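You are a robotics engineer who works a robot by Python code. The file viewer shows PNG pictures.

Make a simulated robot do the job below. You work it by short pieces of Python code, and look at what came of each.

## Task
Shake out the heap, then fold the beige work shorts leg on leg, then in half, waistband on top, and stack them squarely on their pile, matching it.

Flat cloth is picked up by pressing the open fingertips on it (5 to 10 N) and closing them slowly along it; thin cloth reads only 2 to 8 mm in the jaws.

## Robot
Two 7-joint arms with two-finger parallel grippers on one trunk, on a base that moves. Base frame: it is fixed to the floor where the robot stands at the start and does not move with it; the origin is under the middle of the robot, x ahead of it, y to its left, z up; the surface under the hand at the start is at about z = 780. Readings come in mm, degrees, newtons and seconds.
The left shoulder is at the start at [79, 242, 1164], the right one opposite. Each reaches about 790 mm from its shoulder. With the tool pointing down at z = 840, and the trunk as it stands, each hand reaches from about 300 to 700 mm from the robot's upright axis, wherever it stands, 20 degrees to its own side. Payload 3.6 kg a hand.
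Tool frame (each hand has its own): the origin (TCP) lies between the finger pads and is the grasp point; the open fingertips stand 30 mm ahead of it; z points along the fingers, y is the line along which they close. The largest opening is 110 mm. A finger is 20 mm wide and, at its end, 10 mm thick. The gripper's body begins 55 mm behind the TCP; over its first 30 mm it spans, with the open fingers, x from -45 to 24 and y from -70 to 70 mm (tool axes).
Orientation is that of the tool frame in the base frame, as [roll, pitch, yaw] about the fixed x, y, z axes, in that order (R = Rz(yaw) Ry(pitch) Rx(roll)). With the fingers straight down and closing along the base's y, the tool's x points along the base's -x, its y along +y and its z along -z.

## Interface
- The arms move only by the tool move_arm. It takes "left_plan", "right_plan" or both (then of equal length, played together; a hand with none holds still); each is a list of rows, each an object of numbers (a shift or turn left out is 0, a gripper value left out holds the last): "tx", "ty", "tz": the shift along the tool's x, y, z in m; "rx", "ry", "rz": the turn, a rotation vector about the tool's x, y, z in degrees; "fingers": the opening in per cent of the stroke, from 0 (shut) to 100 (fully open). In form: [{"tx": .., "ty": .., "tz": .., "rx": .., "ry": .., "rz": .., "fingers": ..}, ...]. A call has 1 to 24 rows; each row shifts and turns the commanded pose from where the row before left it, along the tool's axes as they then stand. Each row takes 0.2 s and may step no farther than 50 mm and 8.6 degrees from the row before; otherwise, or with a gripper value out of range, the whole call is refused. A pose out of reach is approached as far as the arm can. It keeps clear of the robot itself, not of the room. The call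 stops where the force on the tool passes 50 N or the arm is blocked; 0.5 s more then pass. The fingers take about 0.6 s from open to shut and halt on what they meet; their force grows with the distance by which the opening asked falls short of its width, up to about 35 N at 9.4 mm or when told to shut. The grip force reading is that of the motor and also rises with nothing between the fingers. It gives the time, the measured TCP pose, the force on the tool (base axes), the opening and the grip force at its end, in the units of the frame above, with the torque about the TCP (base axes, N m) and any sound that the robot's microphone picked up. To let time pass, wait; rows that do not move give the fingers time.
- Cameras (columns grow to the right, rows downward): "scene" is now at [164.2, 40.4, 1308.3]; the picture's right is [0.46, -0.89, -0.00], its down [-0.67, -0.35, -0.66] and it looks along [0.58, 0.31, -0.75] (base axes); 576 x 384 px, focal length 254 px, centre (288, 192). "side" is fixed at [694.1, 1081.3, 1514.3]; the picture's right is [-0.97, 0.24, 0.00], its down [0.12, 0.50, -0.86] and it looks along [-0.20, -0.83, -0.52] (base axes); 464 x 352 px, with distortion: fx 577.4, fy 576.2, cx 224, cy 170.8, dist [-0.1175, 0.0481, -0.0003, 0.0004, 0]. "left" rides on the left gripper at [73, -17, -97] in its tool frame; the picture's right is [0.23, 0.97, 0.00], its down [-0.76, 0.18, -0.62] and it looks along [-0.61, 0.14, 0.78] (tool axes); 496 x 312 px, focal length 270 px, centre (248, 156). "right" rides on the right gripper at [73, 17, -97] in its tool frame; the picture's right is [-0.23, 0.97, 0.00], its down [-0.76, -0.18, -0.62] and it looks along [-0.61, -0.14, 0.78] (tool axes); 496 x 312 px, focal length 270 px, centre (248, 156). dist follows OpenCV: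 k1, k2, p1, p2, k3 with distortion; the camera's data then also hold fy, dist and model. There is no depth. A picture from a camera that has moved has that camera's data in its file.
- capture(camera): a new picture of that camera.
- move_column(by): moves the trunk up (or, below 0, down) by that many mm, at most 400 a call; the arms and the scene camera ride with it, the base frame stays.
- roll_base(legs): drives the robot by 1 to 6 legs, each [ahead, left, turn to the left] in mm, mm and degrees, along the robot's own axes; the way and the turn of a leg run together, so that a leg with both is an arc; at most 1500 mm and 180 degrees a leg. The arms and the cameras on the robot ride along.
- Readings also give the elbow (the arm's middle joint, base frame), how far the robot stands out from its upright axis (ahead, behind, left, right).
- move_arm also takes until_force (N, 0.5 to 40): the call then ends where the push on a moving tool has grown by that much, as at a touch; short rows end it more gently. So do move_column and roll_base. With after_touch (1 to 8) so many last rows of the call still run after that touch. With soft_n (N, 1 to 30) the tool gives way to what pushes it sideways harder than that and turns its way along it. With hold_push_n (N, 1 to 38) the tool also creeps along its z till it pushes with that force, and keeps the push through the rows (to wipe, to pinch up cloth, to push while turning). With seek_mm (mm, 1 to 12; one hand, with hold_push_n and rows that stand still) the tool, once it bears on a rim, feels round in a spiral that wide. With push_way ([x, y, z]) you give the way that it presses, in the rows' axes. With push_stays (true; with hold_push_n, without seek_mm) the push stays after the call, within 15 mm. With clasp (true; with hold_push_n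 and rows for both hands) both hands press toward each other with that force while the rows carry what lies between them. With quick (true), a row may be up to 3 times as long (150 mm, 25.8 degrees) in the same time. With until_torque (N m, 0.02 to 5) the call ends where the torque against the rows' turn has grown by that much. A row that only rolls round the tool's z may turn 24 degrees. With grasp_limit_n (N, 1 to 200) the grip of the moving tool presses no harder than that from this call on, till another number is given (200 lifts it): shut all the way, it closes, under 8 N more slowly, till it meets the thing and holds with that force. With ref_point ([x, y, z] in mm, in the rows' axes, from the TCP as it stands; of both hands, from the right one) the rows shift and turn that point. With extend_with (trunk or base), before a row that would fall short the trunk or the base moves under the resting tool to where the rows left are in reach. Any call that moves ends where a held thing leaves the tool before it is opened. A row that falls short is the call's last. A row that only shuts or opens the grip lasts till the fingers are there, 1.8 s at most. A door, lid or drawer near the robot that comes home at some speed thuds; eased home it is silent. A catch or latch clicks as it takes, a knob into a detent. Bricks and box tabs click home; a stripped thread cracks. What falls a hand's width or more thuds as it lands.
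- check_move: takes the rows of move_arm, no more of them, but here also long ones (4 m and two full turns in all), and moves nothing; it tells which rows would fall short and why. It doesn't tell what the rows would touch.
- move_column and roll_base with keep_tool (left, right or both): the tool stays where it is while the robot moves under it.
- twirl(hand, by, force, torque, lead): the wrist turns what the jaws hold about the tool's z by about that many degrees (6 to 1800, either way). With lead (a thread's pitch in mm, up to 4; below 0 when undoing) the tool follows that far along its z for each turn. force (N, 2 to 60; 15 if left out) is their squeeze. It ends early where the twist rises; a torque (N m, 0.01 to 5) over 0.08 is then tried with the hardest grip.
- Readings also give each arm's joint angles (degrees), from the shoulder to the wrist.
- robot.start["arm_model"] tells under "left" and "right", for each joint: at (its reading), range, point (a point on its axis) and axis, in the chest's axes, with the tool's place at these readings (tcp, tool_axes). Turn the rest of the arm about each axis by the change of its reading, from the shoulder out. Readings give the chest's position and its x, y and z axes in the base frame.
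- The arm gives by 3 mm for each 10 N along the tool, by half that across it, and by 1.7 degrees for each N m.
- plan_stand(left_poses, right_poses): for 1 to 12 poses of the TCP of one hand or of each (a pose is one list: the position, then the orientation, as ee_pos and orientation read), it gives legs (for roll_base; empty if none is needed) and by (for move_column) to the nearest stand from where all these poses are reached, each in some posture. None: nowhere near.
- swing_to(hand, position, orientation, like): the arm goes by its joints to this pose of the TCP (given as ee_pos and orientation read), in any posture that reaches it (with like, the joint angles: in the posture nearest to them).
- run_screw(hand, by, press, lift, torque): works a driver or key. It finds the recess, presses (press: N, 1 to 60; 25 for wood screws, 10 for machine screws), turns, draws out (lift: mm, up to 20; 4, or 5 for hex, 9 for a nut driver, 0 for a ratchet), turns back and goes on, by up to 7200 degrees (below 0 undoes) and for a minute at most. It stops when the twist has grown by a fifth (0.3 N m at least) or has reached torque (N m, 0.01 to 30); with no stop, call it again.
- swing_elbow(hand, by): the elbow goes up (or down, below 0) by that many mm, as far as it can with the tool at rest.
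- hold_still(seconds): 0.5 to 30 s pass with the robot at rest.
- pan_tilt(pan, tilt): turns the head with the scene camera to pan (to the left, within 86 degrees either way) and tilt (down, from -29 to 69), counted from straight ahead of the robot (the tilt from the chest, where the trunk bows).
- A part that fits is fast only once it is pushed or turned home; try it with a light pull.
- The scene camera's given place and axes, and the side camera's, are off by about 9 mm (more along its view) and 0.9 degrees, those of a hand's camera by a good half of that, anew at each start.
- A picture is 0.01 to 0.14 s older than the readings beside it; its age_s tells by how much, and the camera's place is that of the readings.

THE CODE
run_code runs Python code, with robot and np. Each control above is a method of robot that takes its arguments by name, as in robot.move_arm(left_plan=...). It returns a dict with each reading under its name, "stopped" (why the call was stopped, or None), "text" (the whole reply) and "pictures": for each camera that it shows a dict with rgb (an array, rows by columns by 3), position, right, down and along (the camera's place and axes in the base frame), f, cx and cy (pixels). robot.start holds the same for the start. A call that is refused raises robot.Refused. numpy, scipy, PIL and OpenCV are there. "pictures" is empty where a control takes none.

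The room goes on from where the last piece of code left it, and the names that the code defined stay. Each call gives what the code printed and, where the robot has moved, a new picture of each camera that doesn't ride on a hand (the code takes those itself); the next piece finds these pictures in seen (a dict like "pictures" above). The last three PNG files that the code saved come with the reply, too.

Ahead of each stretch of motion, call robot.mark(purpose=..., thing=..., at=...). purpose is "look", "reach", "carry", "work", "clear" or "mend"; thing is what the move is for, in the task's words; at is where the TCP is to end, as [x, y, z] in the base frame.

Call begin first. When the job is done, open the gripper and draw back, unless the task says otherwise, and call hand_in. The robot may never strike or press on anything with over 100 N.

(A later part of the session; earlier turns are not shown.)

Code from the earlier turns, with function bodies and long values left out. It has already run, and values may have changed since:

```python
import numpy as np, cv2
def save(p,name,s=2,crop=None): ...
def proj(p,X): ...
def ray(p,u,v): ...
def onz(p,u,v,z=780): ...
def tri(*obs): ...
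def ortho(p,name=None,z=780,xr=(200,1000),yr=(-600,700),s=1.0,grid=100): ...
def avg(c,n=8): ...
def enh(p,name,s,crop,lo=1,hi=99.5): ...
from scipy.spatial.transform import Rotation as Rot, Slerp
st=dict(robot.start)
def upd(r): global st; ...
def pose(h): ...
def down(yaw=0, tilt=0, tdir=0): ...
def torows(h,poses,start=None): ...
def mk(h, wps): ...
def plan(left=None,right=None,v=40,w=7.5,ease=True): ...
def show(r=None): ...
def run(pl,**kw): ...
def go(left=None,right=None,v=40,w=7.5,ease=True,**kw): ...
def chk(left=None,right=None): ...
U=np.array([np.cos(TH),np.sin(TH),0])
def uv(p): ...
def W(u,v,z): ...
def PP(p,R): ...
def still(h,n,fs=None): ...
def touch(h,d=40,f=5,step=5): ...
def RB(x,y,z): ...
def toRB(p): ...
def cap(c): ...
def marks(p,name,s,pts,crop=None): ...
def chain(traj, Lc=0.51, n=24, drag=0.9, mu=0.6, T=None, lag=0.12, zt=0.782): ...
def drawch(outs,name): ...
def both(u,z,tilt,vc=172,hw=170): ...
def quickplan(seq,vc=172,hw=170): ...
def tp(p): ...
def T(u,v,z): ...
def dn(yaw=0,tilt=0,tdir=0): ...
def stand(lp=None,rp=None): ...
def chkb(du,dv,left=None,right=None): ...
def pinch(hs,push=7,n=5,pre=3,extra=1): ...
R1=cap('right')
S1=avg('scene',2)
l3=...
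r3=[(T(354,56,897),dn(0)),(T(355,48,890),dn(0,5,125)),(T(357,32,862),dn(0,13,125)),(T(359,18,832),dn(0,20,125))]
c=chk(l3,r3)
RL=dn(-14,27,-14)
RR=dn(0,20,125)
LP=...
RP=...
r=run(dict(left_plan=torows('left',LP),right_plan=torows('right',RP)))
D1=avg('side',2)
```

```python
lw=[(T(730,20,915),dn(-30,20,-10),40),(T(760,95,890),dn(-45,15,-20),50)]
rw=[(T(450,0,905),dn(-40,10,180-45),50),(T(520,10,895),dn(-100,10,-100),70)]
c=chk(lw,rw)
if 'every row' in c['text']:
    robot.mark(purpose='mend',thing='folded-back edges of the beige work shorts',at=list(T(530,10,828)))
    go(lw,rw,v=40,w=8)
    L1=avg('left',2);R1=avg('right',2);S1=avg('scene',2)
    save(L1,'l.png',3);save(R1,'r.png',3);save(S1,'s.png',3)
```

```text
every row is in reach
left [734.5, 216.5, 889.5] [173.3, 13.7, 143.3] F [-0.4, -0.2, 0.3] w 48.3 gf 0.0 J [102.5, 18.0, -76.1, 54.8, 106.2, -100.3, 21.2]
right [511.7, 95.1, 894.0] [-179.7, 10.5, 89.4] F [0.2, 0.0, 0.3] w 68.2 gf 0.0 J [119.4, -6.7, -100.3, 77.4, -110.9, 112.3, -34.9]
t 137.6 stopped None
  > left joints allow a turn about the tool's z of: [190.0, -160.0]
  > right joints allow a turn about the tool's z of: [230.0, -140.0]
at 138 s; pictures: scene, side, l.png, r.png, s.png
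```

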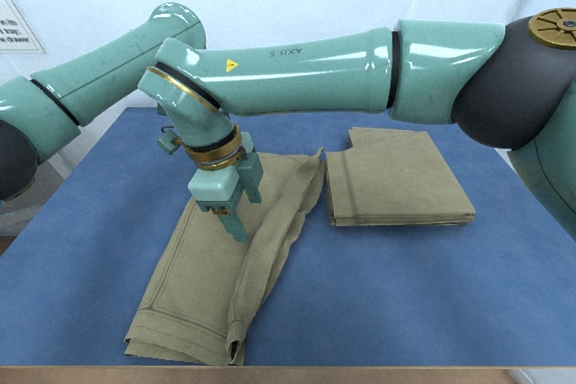

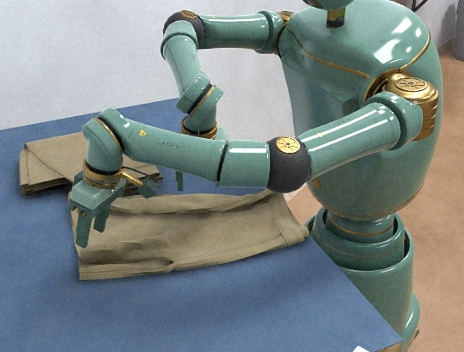

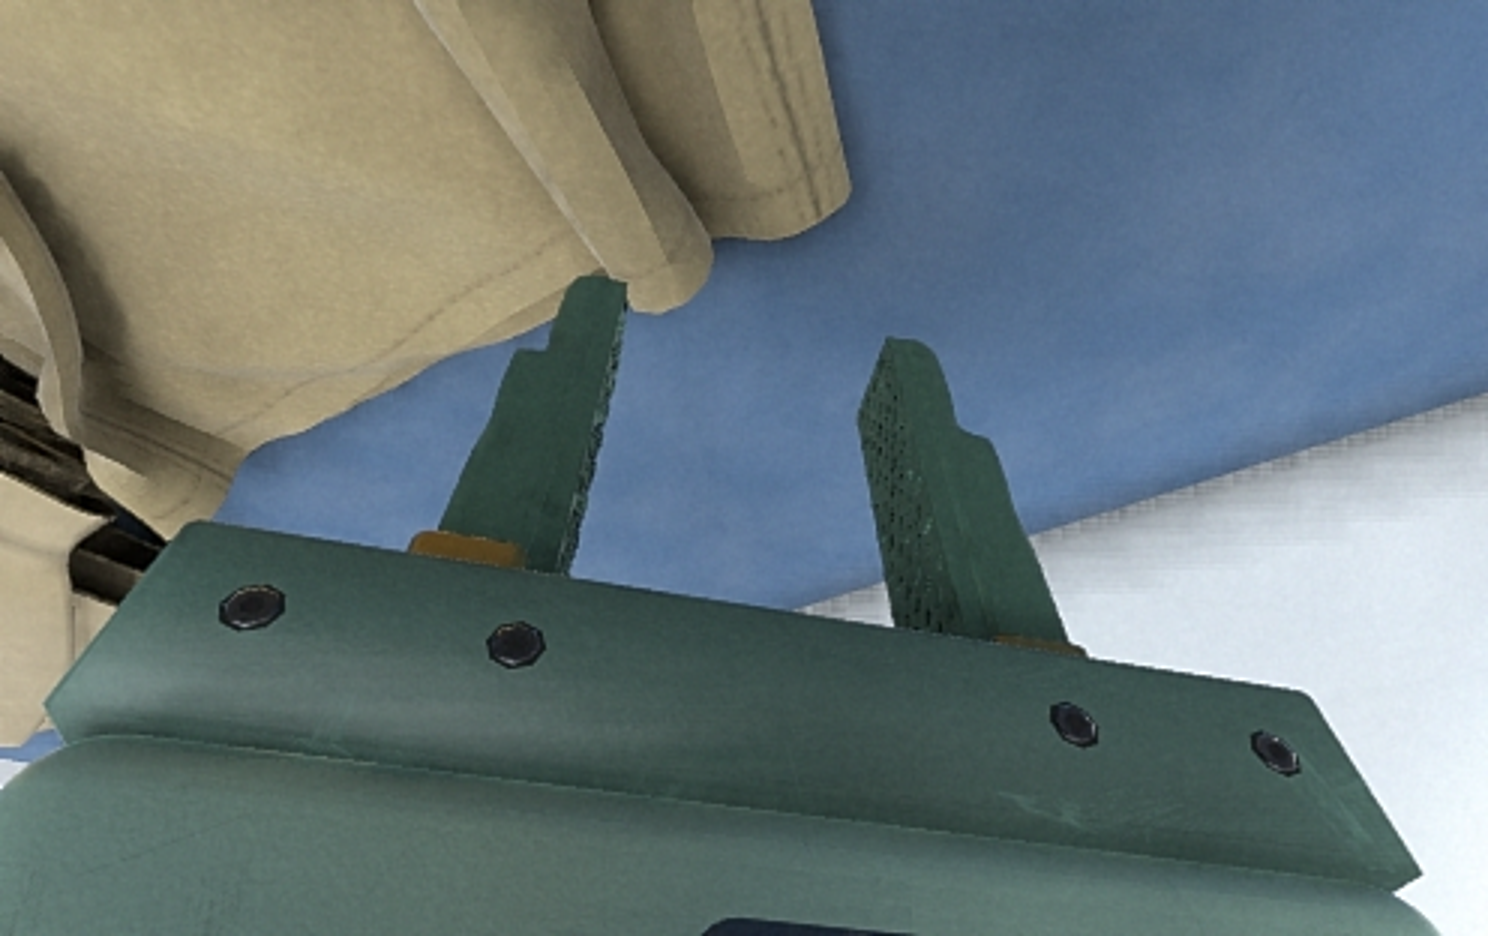

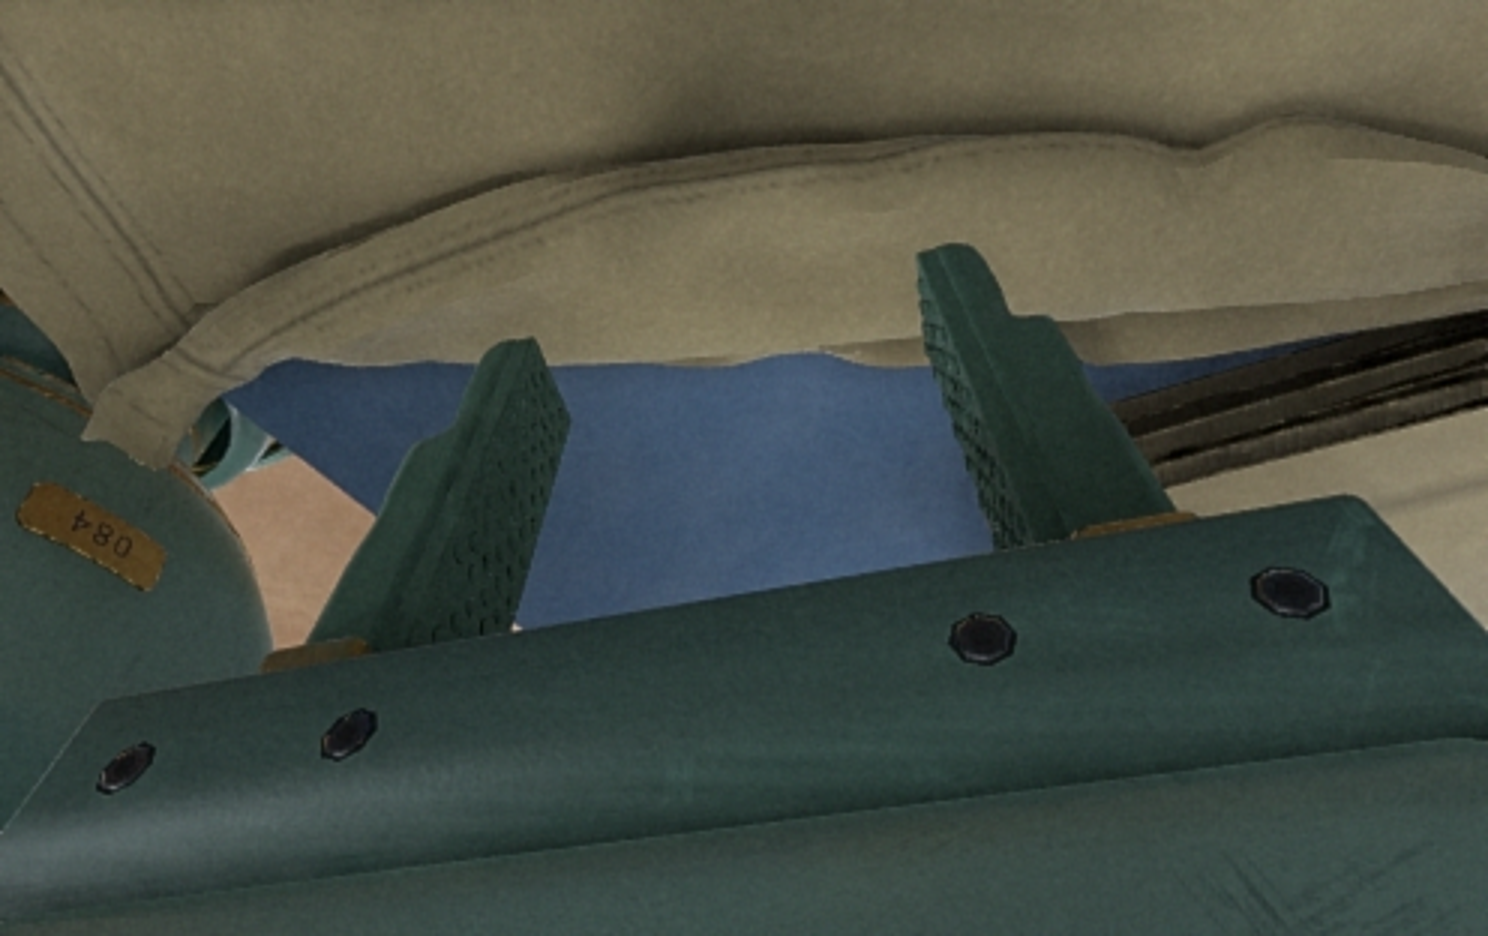

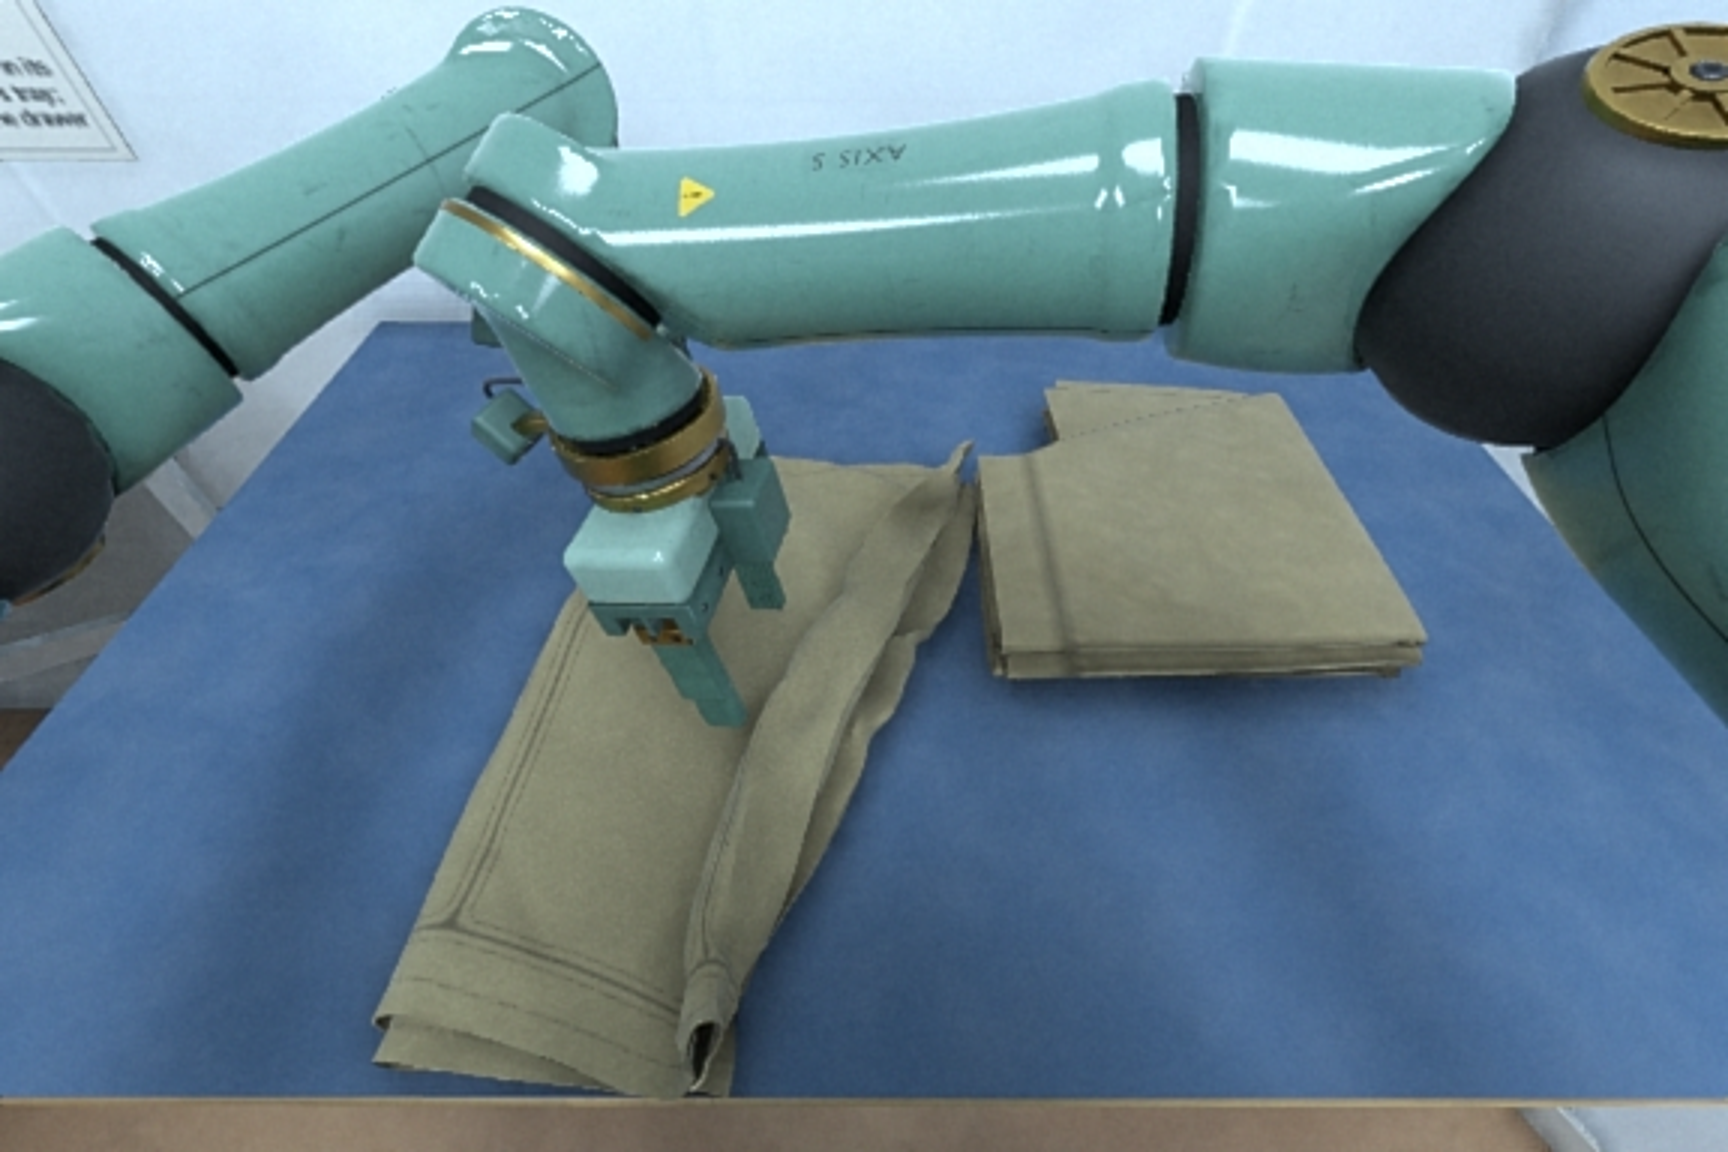

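```python
def ttri(*o):
    X,e=tri(*o); return uv(X),np.round(e,1)
D1=avg('side',3)
print('kink',ttri((R1,1210/3,155/3),(S1,843/3,590/3)))
print('band seam',ttri((R1,215/3,375/3),(S1,712/3,965/3)))
for z in(800,815):
    print(z,'R edge',[tuple(uv(onz(R1,a/3,b/3,z))[:2].round()) for a,b in[(350,235),(550,175),(800,145),(1050,132),(1290,115),(1480,155)]])
    print(z,'S edge',[tuple(uv(onz(S1,a/3,b/3,z))[:2].round()) for a,b in[(690,920),(720,800),(765,705),(810,630),(843,590),(870,530)]])
print('roll',ttri((L1,655/3,313/3),(D1,50+148/5,150+500/5)))
print('low leg',ttri((L1,850/3,200/3),(D1,50+148/5,150+645/5)))
ortho(tp(L1),'a.png',z=805,xr=(660,860),yr=(-60,180),s=4,grid=20)
ortho(tp(R1),'b.png',z=808,xr=(380,700),yr=(-140,100),s=3,grid=20)
```

```text
kink (array([624.1, -42.8, 789.2]), array([2.5, 2.5]))
band seam (array([370.1,  13.7, 810.6]), array([0.1, 0.1]))
800 R edge [(np.float64(426.0), np.float64(28.0)), (np.float64(479.0), np.float64(22.0)), (np.float64(535.0), np.float64(5.0)), (np.float64(588.0), np.float64(-15.0)), (np.float64(639.0), np.float64(-34.0)), (np.float64(682.0), np.float64(-64.0))]
800 S edge [(np.float64(394.0), np.float64(29.0)), (np.float64(457.0), np.float64(23.0)), (np.float64(519.0), np.float64(3.0)), (np.float64(577.0), np.float64(-21.0)), (np.float64(612.0), np.float64(-42.0)), (np.float64(671.0), np.float64(-61.0))]
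815 R edge [(np.float64(436.0), np.float64(34.0)), (np.float64(485.0), np.float64(28.0)), (np.float64(536.0), np.float64(13.0)), (np.float64(585.0), np.float64(-6.0)), (np.float64(632.0), np.float64(-23.0)), (np.float64(671.0), np.float64(-50.0))]
815 S edge [(np.float64(389.0), np.float64(26.0)), (np.float64(450.0), np.float64(20.0)), (np.float64(509.0), np.float64(1.0)), (np.float64(565.0), np.float64(-23.0)), (np.float64(599.0), np.float64(-43.0)), (np.float64(656.0), np.float64(-61.0))]
roll (array([779.3,  62.1, 820.6]), array([0., 0.]))
low leg (array([794.3, 110.2, 793.6]), array([2.1, 2.1]))
at 138 s; pictures: a.png, b.png
```

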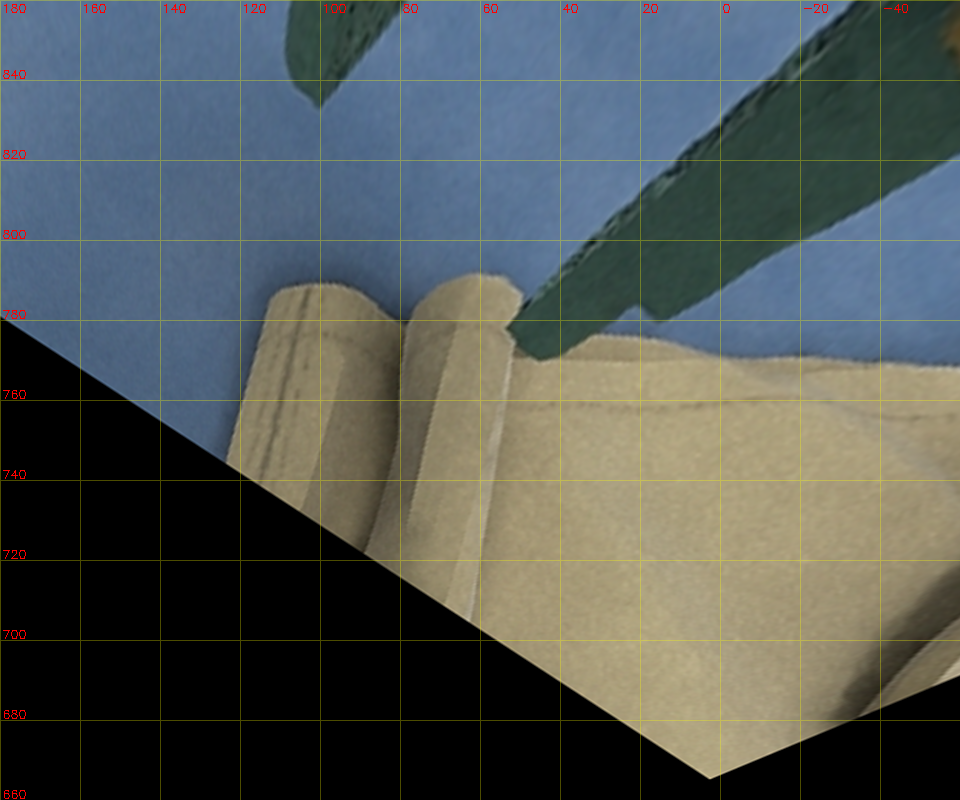

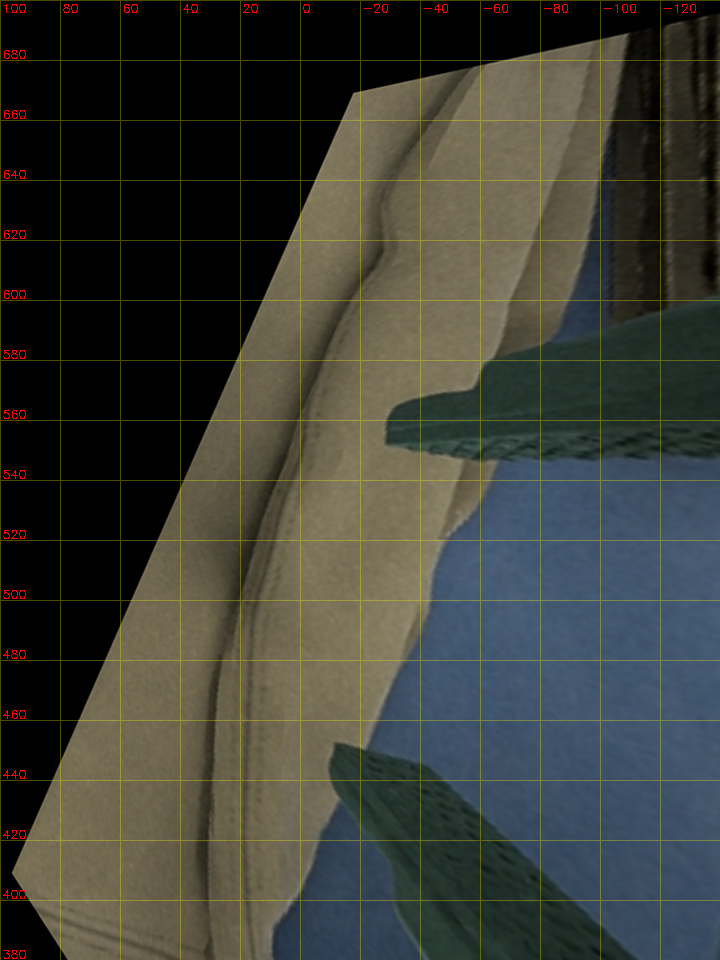

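```python
Rs=dn(-108)
go(right=[(T(532,30,832),Rs,68)],v=30)
r=upd(robot.move_arm(right_plan=[dict(tz=0.004)]*6,until_force=2.5)); show(r); print(uv(st['right_ee_pos']))
save(cap('right'),'r.png',2)
```

```text
left [734.5, 216.5, 889.6] [173.2, 13.7, 143.4] F [-0.7, -0.3, 0.1] w 48.3 gf 0.1 J [102.5, 18.0, -76.1, 54.9, 106.2, -100.3, 21.3]
right [520.7, 115.0, 831.9] [-179.9, -0.3, 81.3] F [-0.2, 0.4, 0.2] w 68.2 gf 0.0 J [107.4, -3.2, -96.8, 79.9, -118.7, 99.9, -19.6]
t 139.5 stopped None
  > right joints allow a turn about the tool's z of: [210.0, -150.0]
left [734.3, 216.4, 889.7] [173.2, 13.7, 143.4] F [-0.6, -0.3, -0.1] w 48.3 gf 0.0 J [102.5, 18.0, -76.1, 54.9, 106.2, -100.3, 21.3]
right [519.9, 115.4, 816.2] [-179.9, -0.3, 81.3] F [0.6, 0.3, 2.1] w 68.2 gf 0.1 J [105.8, -3.5, -97.8, 79.5, -119.5, 98.4, -18.9]
t 141.2 stopped stopped in row 6 (right hand): the force on the tool changed by as much as was asked; the commanded pose now lies on the row's line, as far along as the tool got
  > right joints allow a turn about the tool's z of: [210.0, -150.0]
  > stopped in row 6 (right hand): the force on the tool changed by as much as was asked; the commanded pose now lies on the row's line, as far along as the tool got
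[531.7  29.9 816.2]
at 141 s; pictures: scene, side, r.png
```

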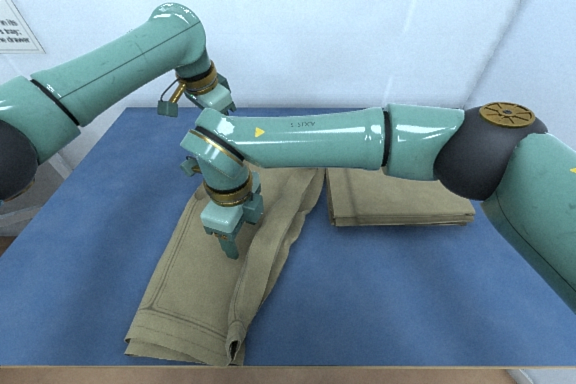

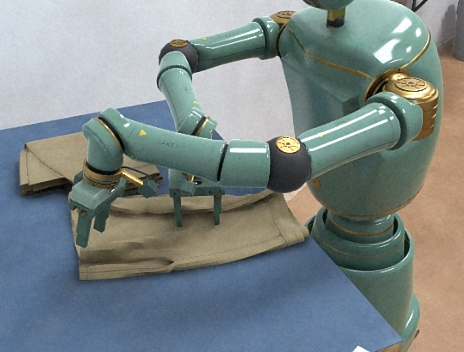

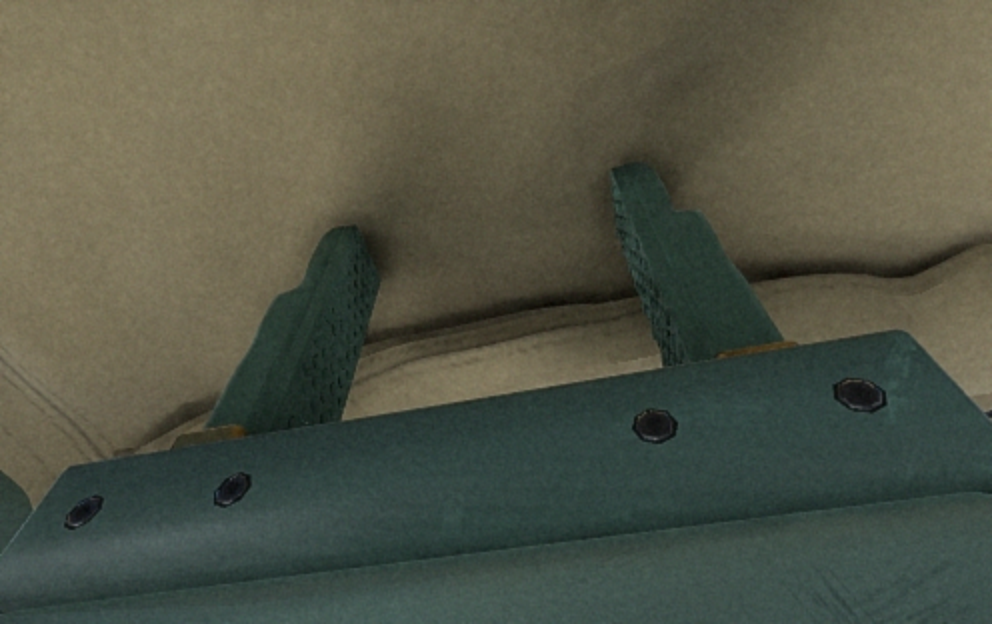

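```python
dv_=np.array([np.cos(np.radians(-108)),np.sin(np.radians(-108))])
def sw(d,z): return (T(532+d*dv_[0],30+d*dv_[1],z),Rs)
go(right=[sw(6,820.5),sw(50,822),sw(95,825),sw(135,828)],v=14)
S1=avg('scene',2);D1=avg('side',2); save(S1,'s.png',3); enh(D1,'d.png',5,(50,150,330,310)); save(cap('right'),'r.png',2)
```

```text
left [734.5, 216.5, 889.6] [173.2, 13.7, 143.4] F [-0.5, -0.3, -0.3] w 48.3 gf 0.0 J [102.5, 18.0, -76.1, 54.9, 106.2, -100.3, 21.3]
right [500.7, -18.9, 827.8] [179.9, 0.2, 81.3] F [-0.1, 0.3, 0.4] w 68.2 gf 0.1 J [108.8, 21.0, -99.0, 110.8, -121.1, 98.3, -12.1]
t 144.0 stopped None
  > right joints allow a turn about the tool's z of: [210.0, -160.0]
at 144 s; pictures: scene, side, s.png, d.png, r.png
```

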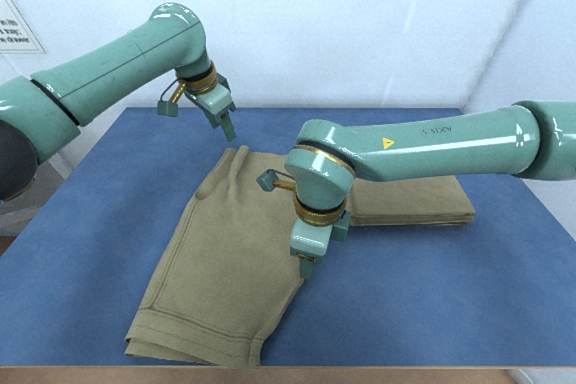

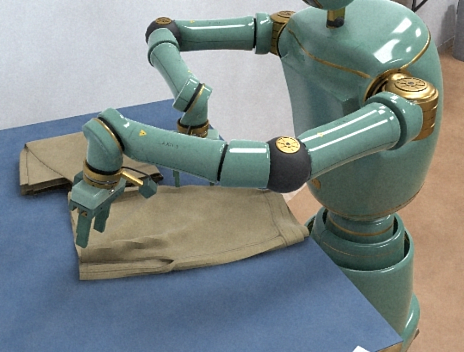

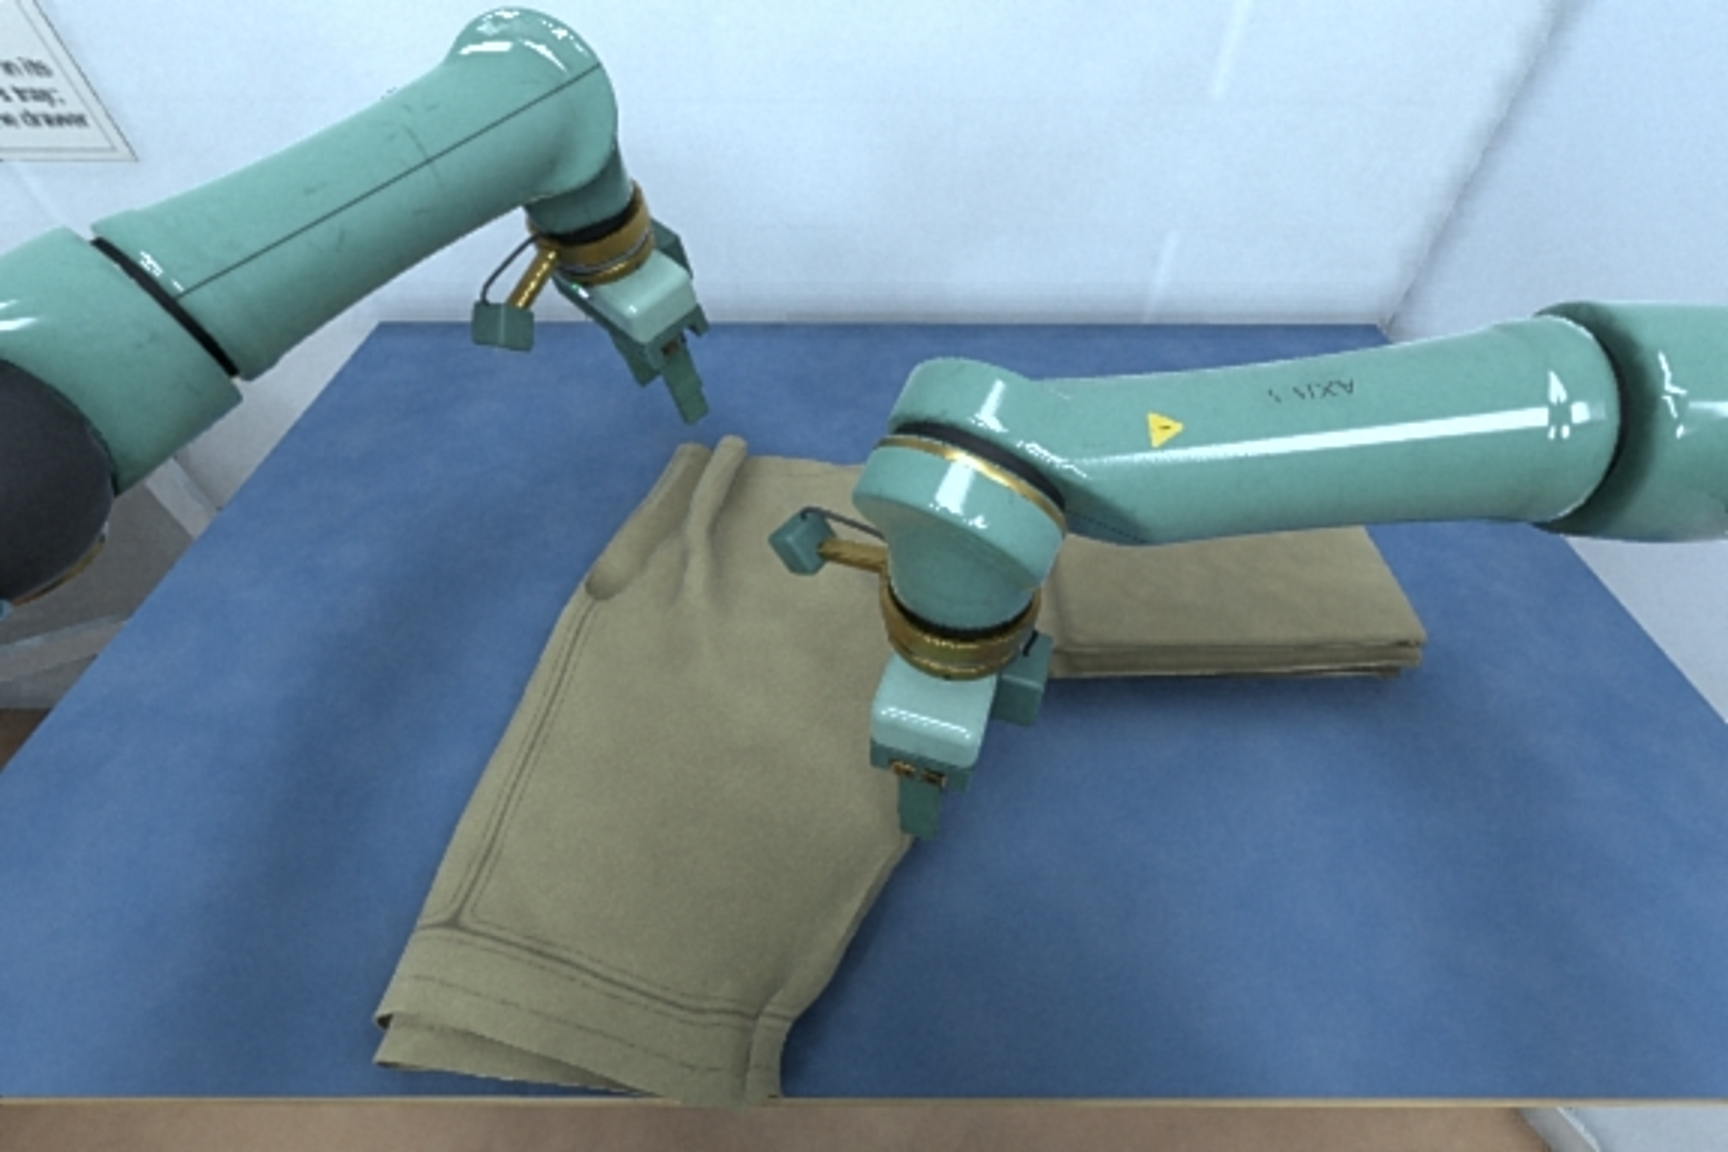

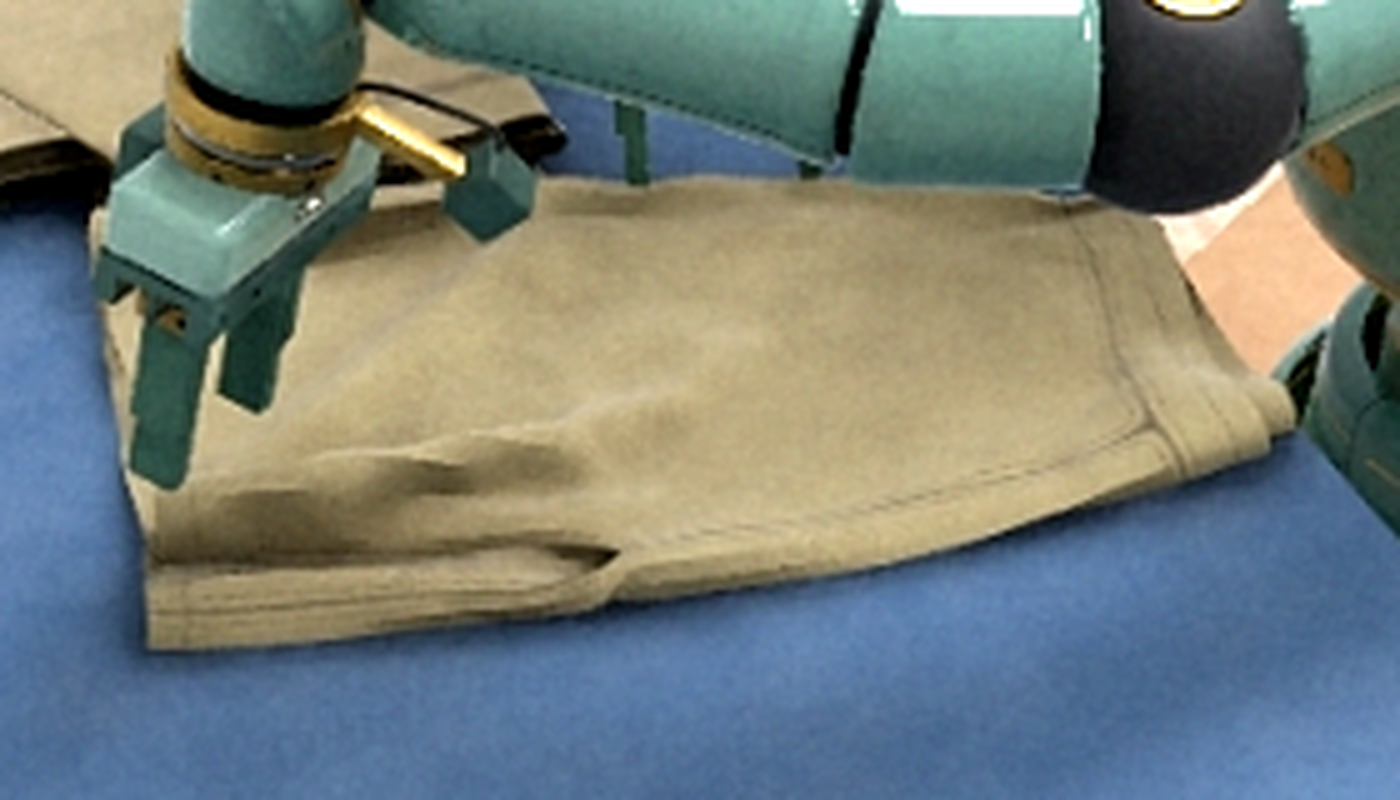

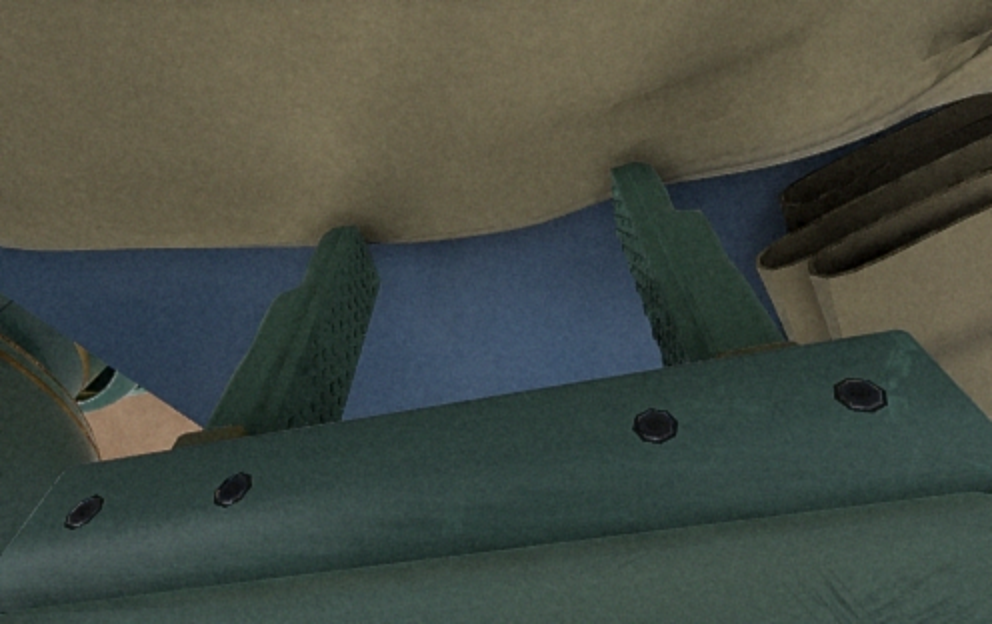

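```python
lw=[(T(757,85,885),dn(-25,16,-10),46),(T(756,70,872),dn(-6,16,-6),46),(T(756,67,866),dn(-6,16,-6),46)]
rw=[(T(480,-110,880),dn(-135),60),(T(440,-100,920),dn(-200),56),(T(410,-90,930),dn(-265),56)]
c=chk(lw,rw)
if 'every row' in c['text']:
    robot.mark(purpose='mend',thing='wrinkle at the inner hem of the beige work shorts',at=list(T(756,64,838)))
    go(lw,rw,v=40,w=8.2)
    L1=avg('left',2);S1=avg('scene',2);D1=avg('side',2)
    save(L1,'l.png',3);ortho(tp(S1),'a.png',z=790,xr=(300,900),yr=(-450,320),s=1.8);ortho(tp(L1),'b.png',z=815,xr=(660,860),yr=(-60,180),s=4,grid=20)
```

```text
every row is in reach
left [735.2, 188.5, 866.6] [179.9, 16.0, -176.9] F [-0.3, -0.4, 0.0] w 45.4 gf 0.0 J [101.9, 14.9, -80.9, 56.1, 102.2, -96.9, 64.1]
right [418.3, -22.1, 929.5] [-179.8, 0.2, -75.4] F [0.2, 0.2, 0.2] w 56.3 gf 0.0 J [100.5, 16.3, -71.2, 124.4, -136.9, 136.7, 141.1]
t 149.3 stopped None
  > left joints allow a turn about the tool's z of: [230.0, -110.0]
  > right joints allow a turn about the tool's z of: [50.0, -330.0]
at 149 s; pictures: scene, side, l.png, a.png, b.png
```

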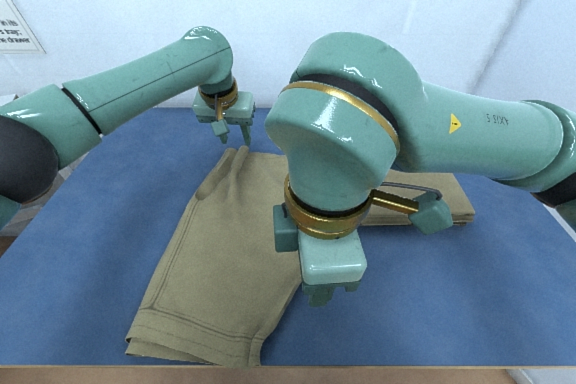

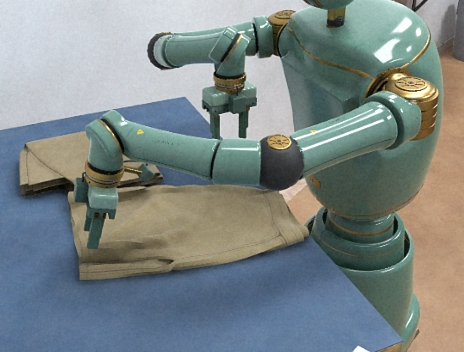

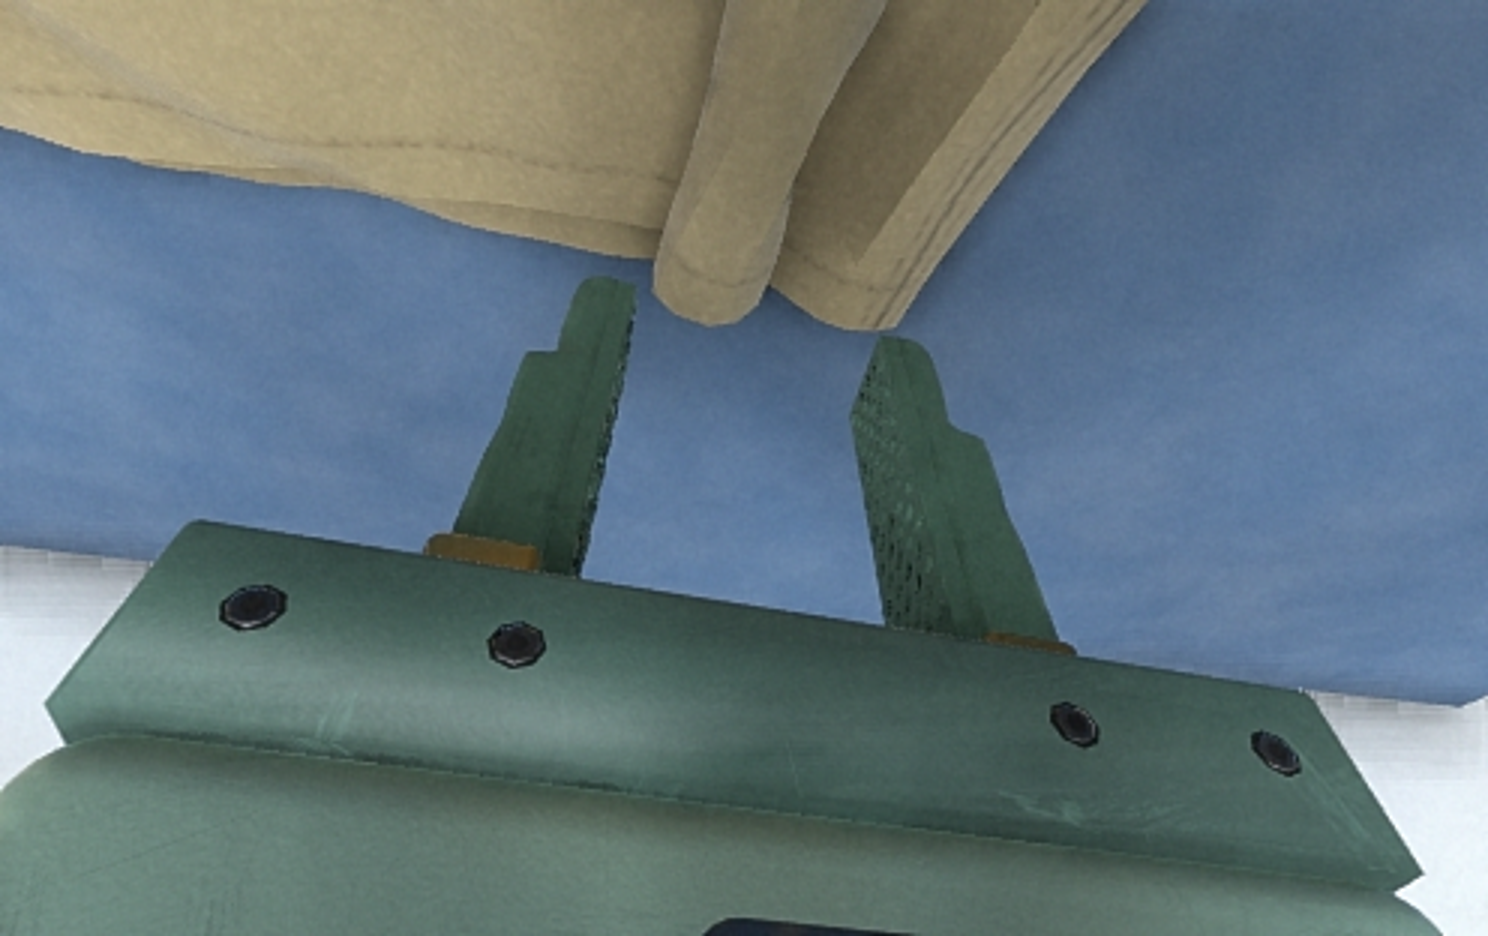

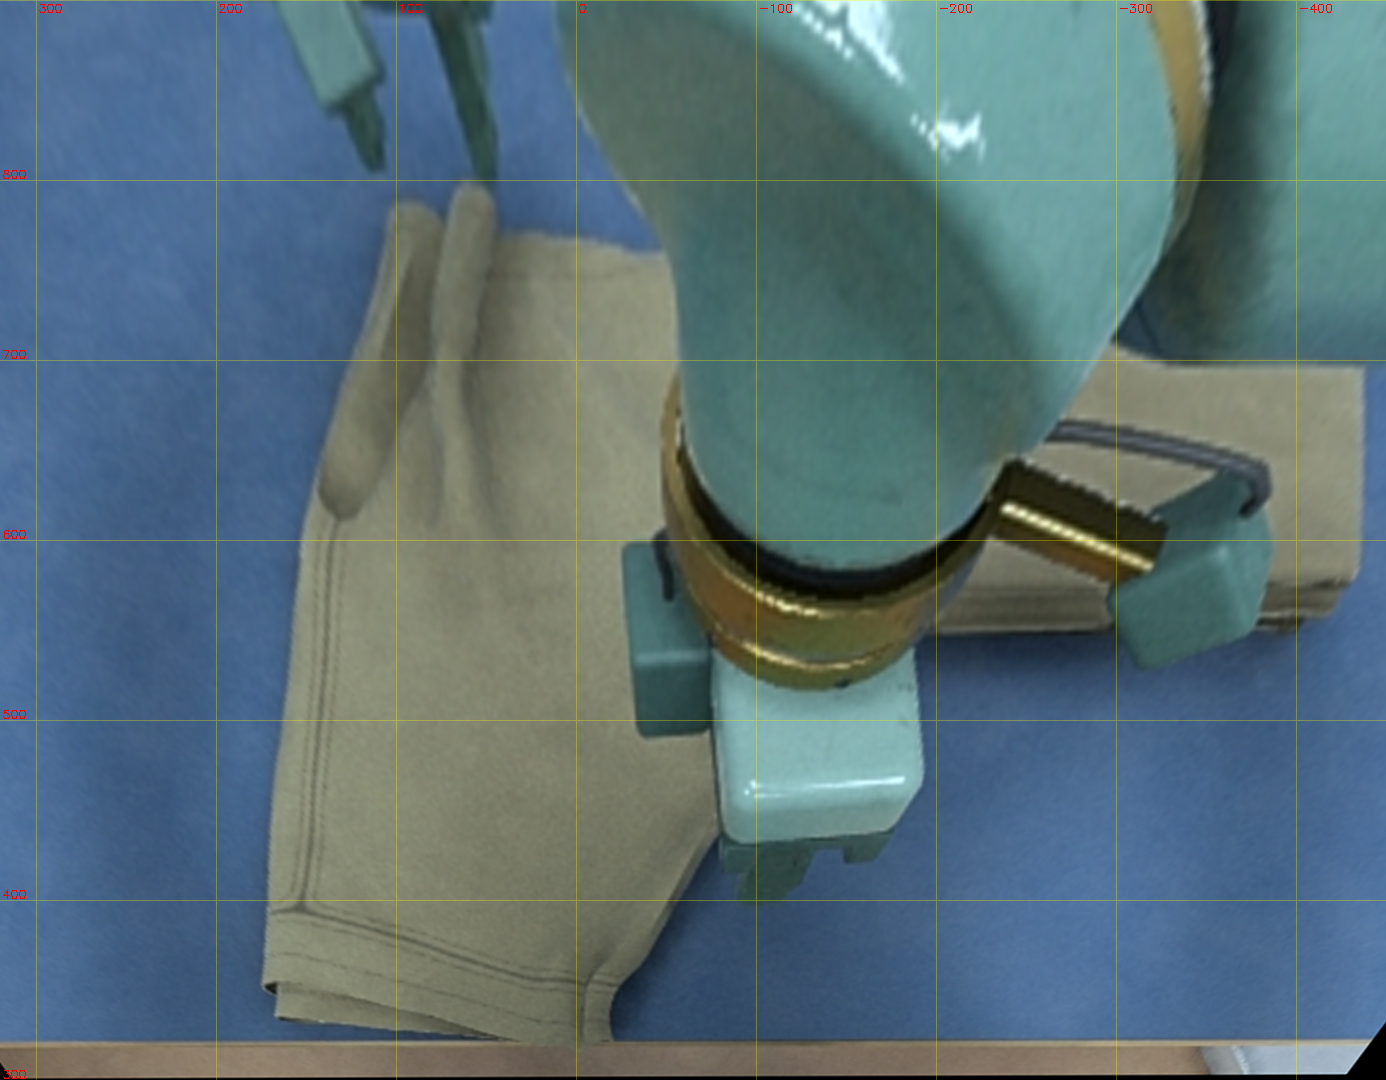

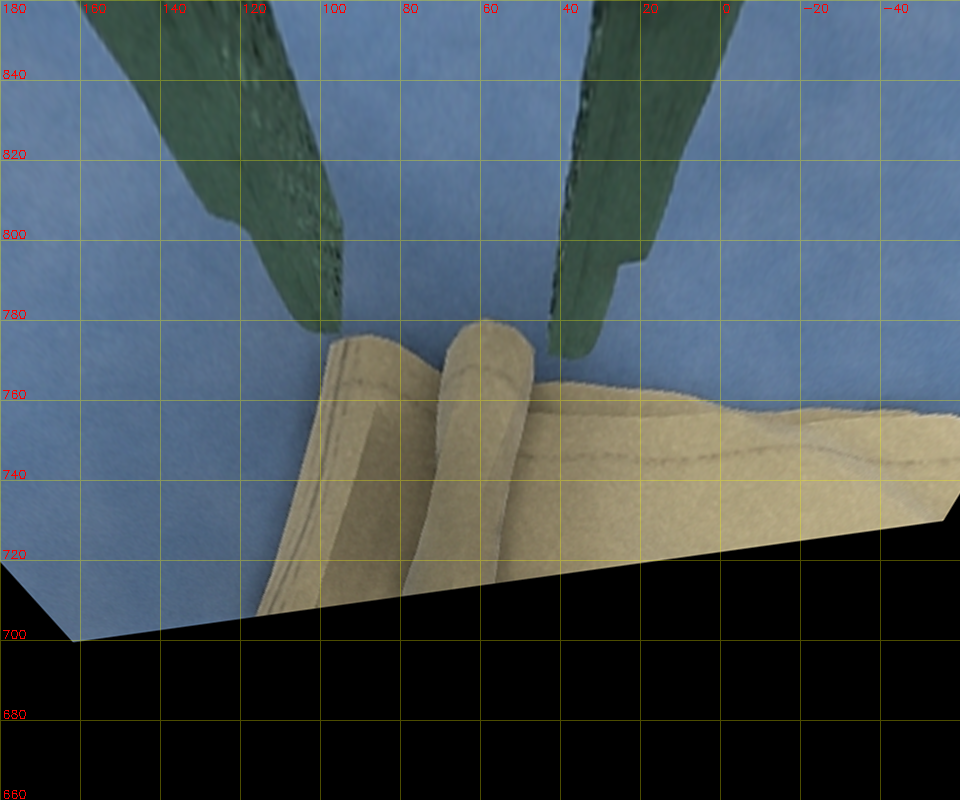

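```python
Ra=dn(-8,16,-8)
def tipto(u,v,z,R): return (T(u,v,z)-30*R.apply([0,0,1]),R)
go(left=[tipto(765,60,809,Ra)+(40,)],v=20)
r=upd(robot.move_arm(left_plan=[dict(fingers=0.0),dict(tx=0.0)])); show(r)
Rb=Rot.from_rotvec(U*np.radians(24))*Ra; print(uv(Rb.apply([0,0,100.])))
go(left=[tipto(765,68,826,Ra),tipto(765,86,828,Rb)],v=12,w=5)
D1=avg('side',2); enh(D1,'d.png',9,(55,200,205,300)); save(cap('left'),'l.png',2); S1=avg('scene',2); enh(S1,'s.png',8,(170,110,290,215))
```

```text
left [736.7, 182.1, 837.9] [-179.6, 15.8, -178.4] F [-0.2, -0.4, 0.2] w 39.5 gf 0.1 J [98.9, 13.8, -80.8, 54.4, 99.5, -93.4, 60.6]
right [418.4, -22.1, 929.6] [-179.7, 0.2, -75.4] F [0.0, 0.1, 0.1] w 56.3 gf 0.1 J [100.5, 16.3, -71.2, 124.4, -136.9, 136.7, 141.1]
t 150.4 stopped None
  > left joints allow a turn about the tool's z of: [230.0, -110.0]
left [736.4, 182.3, 837.5] [-179.7, 16.2, -178.4] F [-0.4, -0.2, 0.0] w 2.1 gf 34.7 J [98.8, 14.2, -80.9, 55.2, 98.9, -92.9, 61.0]
right [418.3, -22.2, 929.6] [-179.7, 0.2, -75.4] F [0.1, 0.2, 0.1] w 56.3 gf 0.0 J [100.5, 16.3, -71.2, 124.4, -136.9, 136.7, 141.1]
t 151.2 stopped None
  > left joints allow a turn about the tool's z of: [230.0, -110.0]
[ 27.3  35.6 -89.4]
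left [735.0, 197.0, 855.2] [155.5, 11.4, 175.3] F [-0.4, -0.5, -0.4] w 2.1 gf 34.1 J [103.3, 4.0, -89.5, 45.8, 96.0, -109.6, 65.9]
right [418.3, -22.1, 929.6] [-179.7, 0.2, -75.4] F [-0.1, 0.2, 0.4] w 56.3 gf 0.1 J [100.5, 16.3, -71.2, 124.4, -136.9, 136.7, 141.1]
t 153.3 stopped None
  > left joints allow a turn about the tool's z of: [230.0, -110.0]
at 153 s; pictures: scene, side, d.png, l.png, s.png
```

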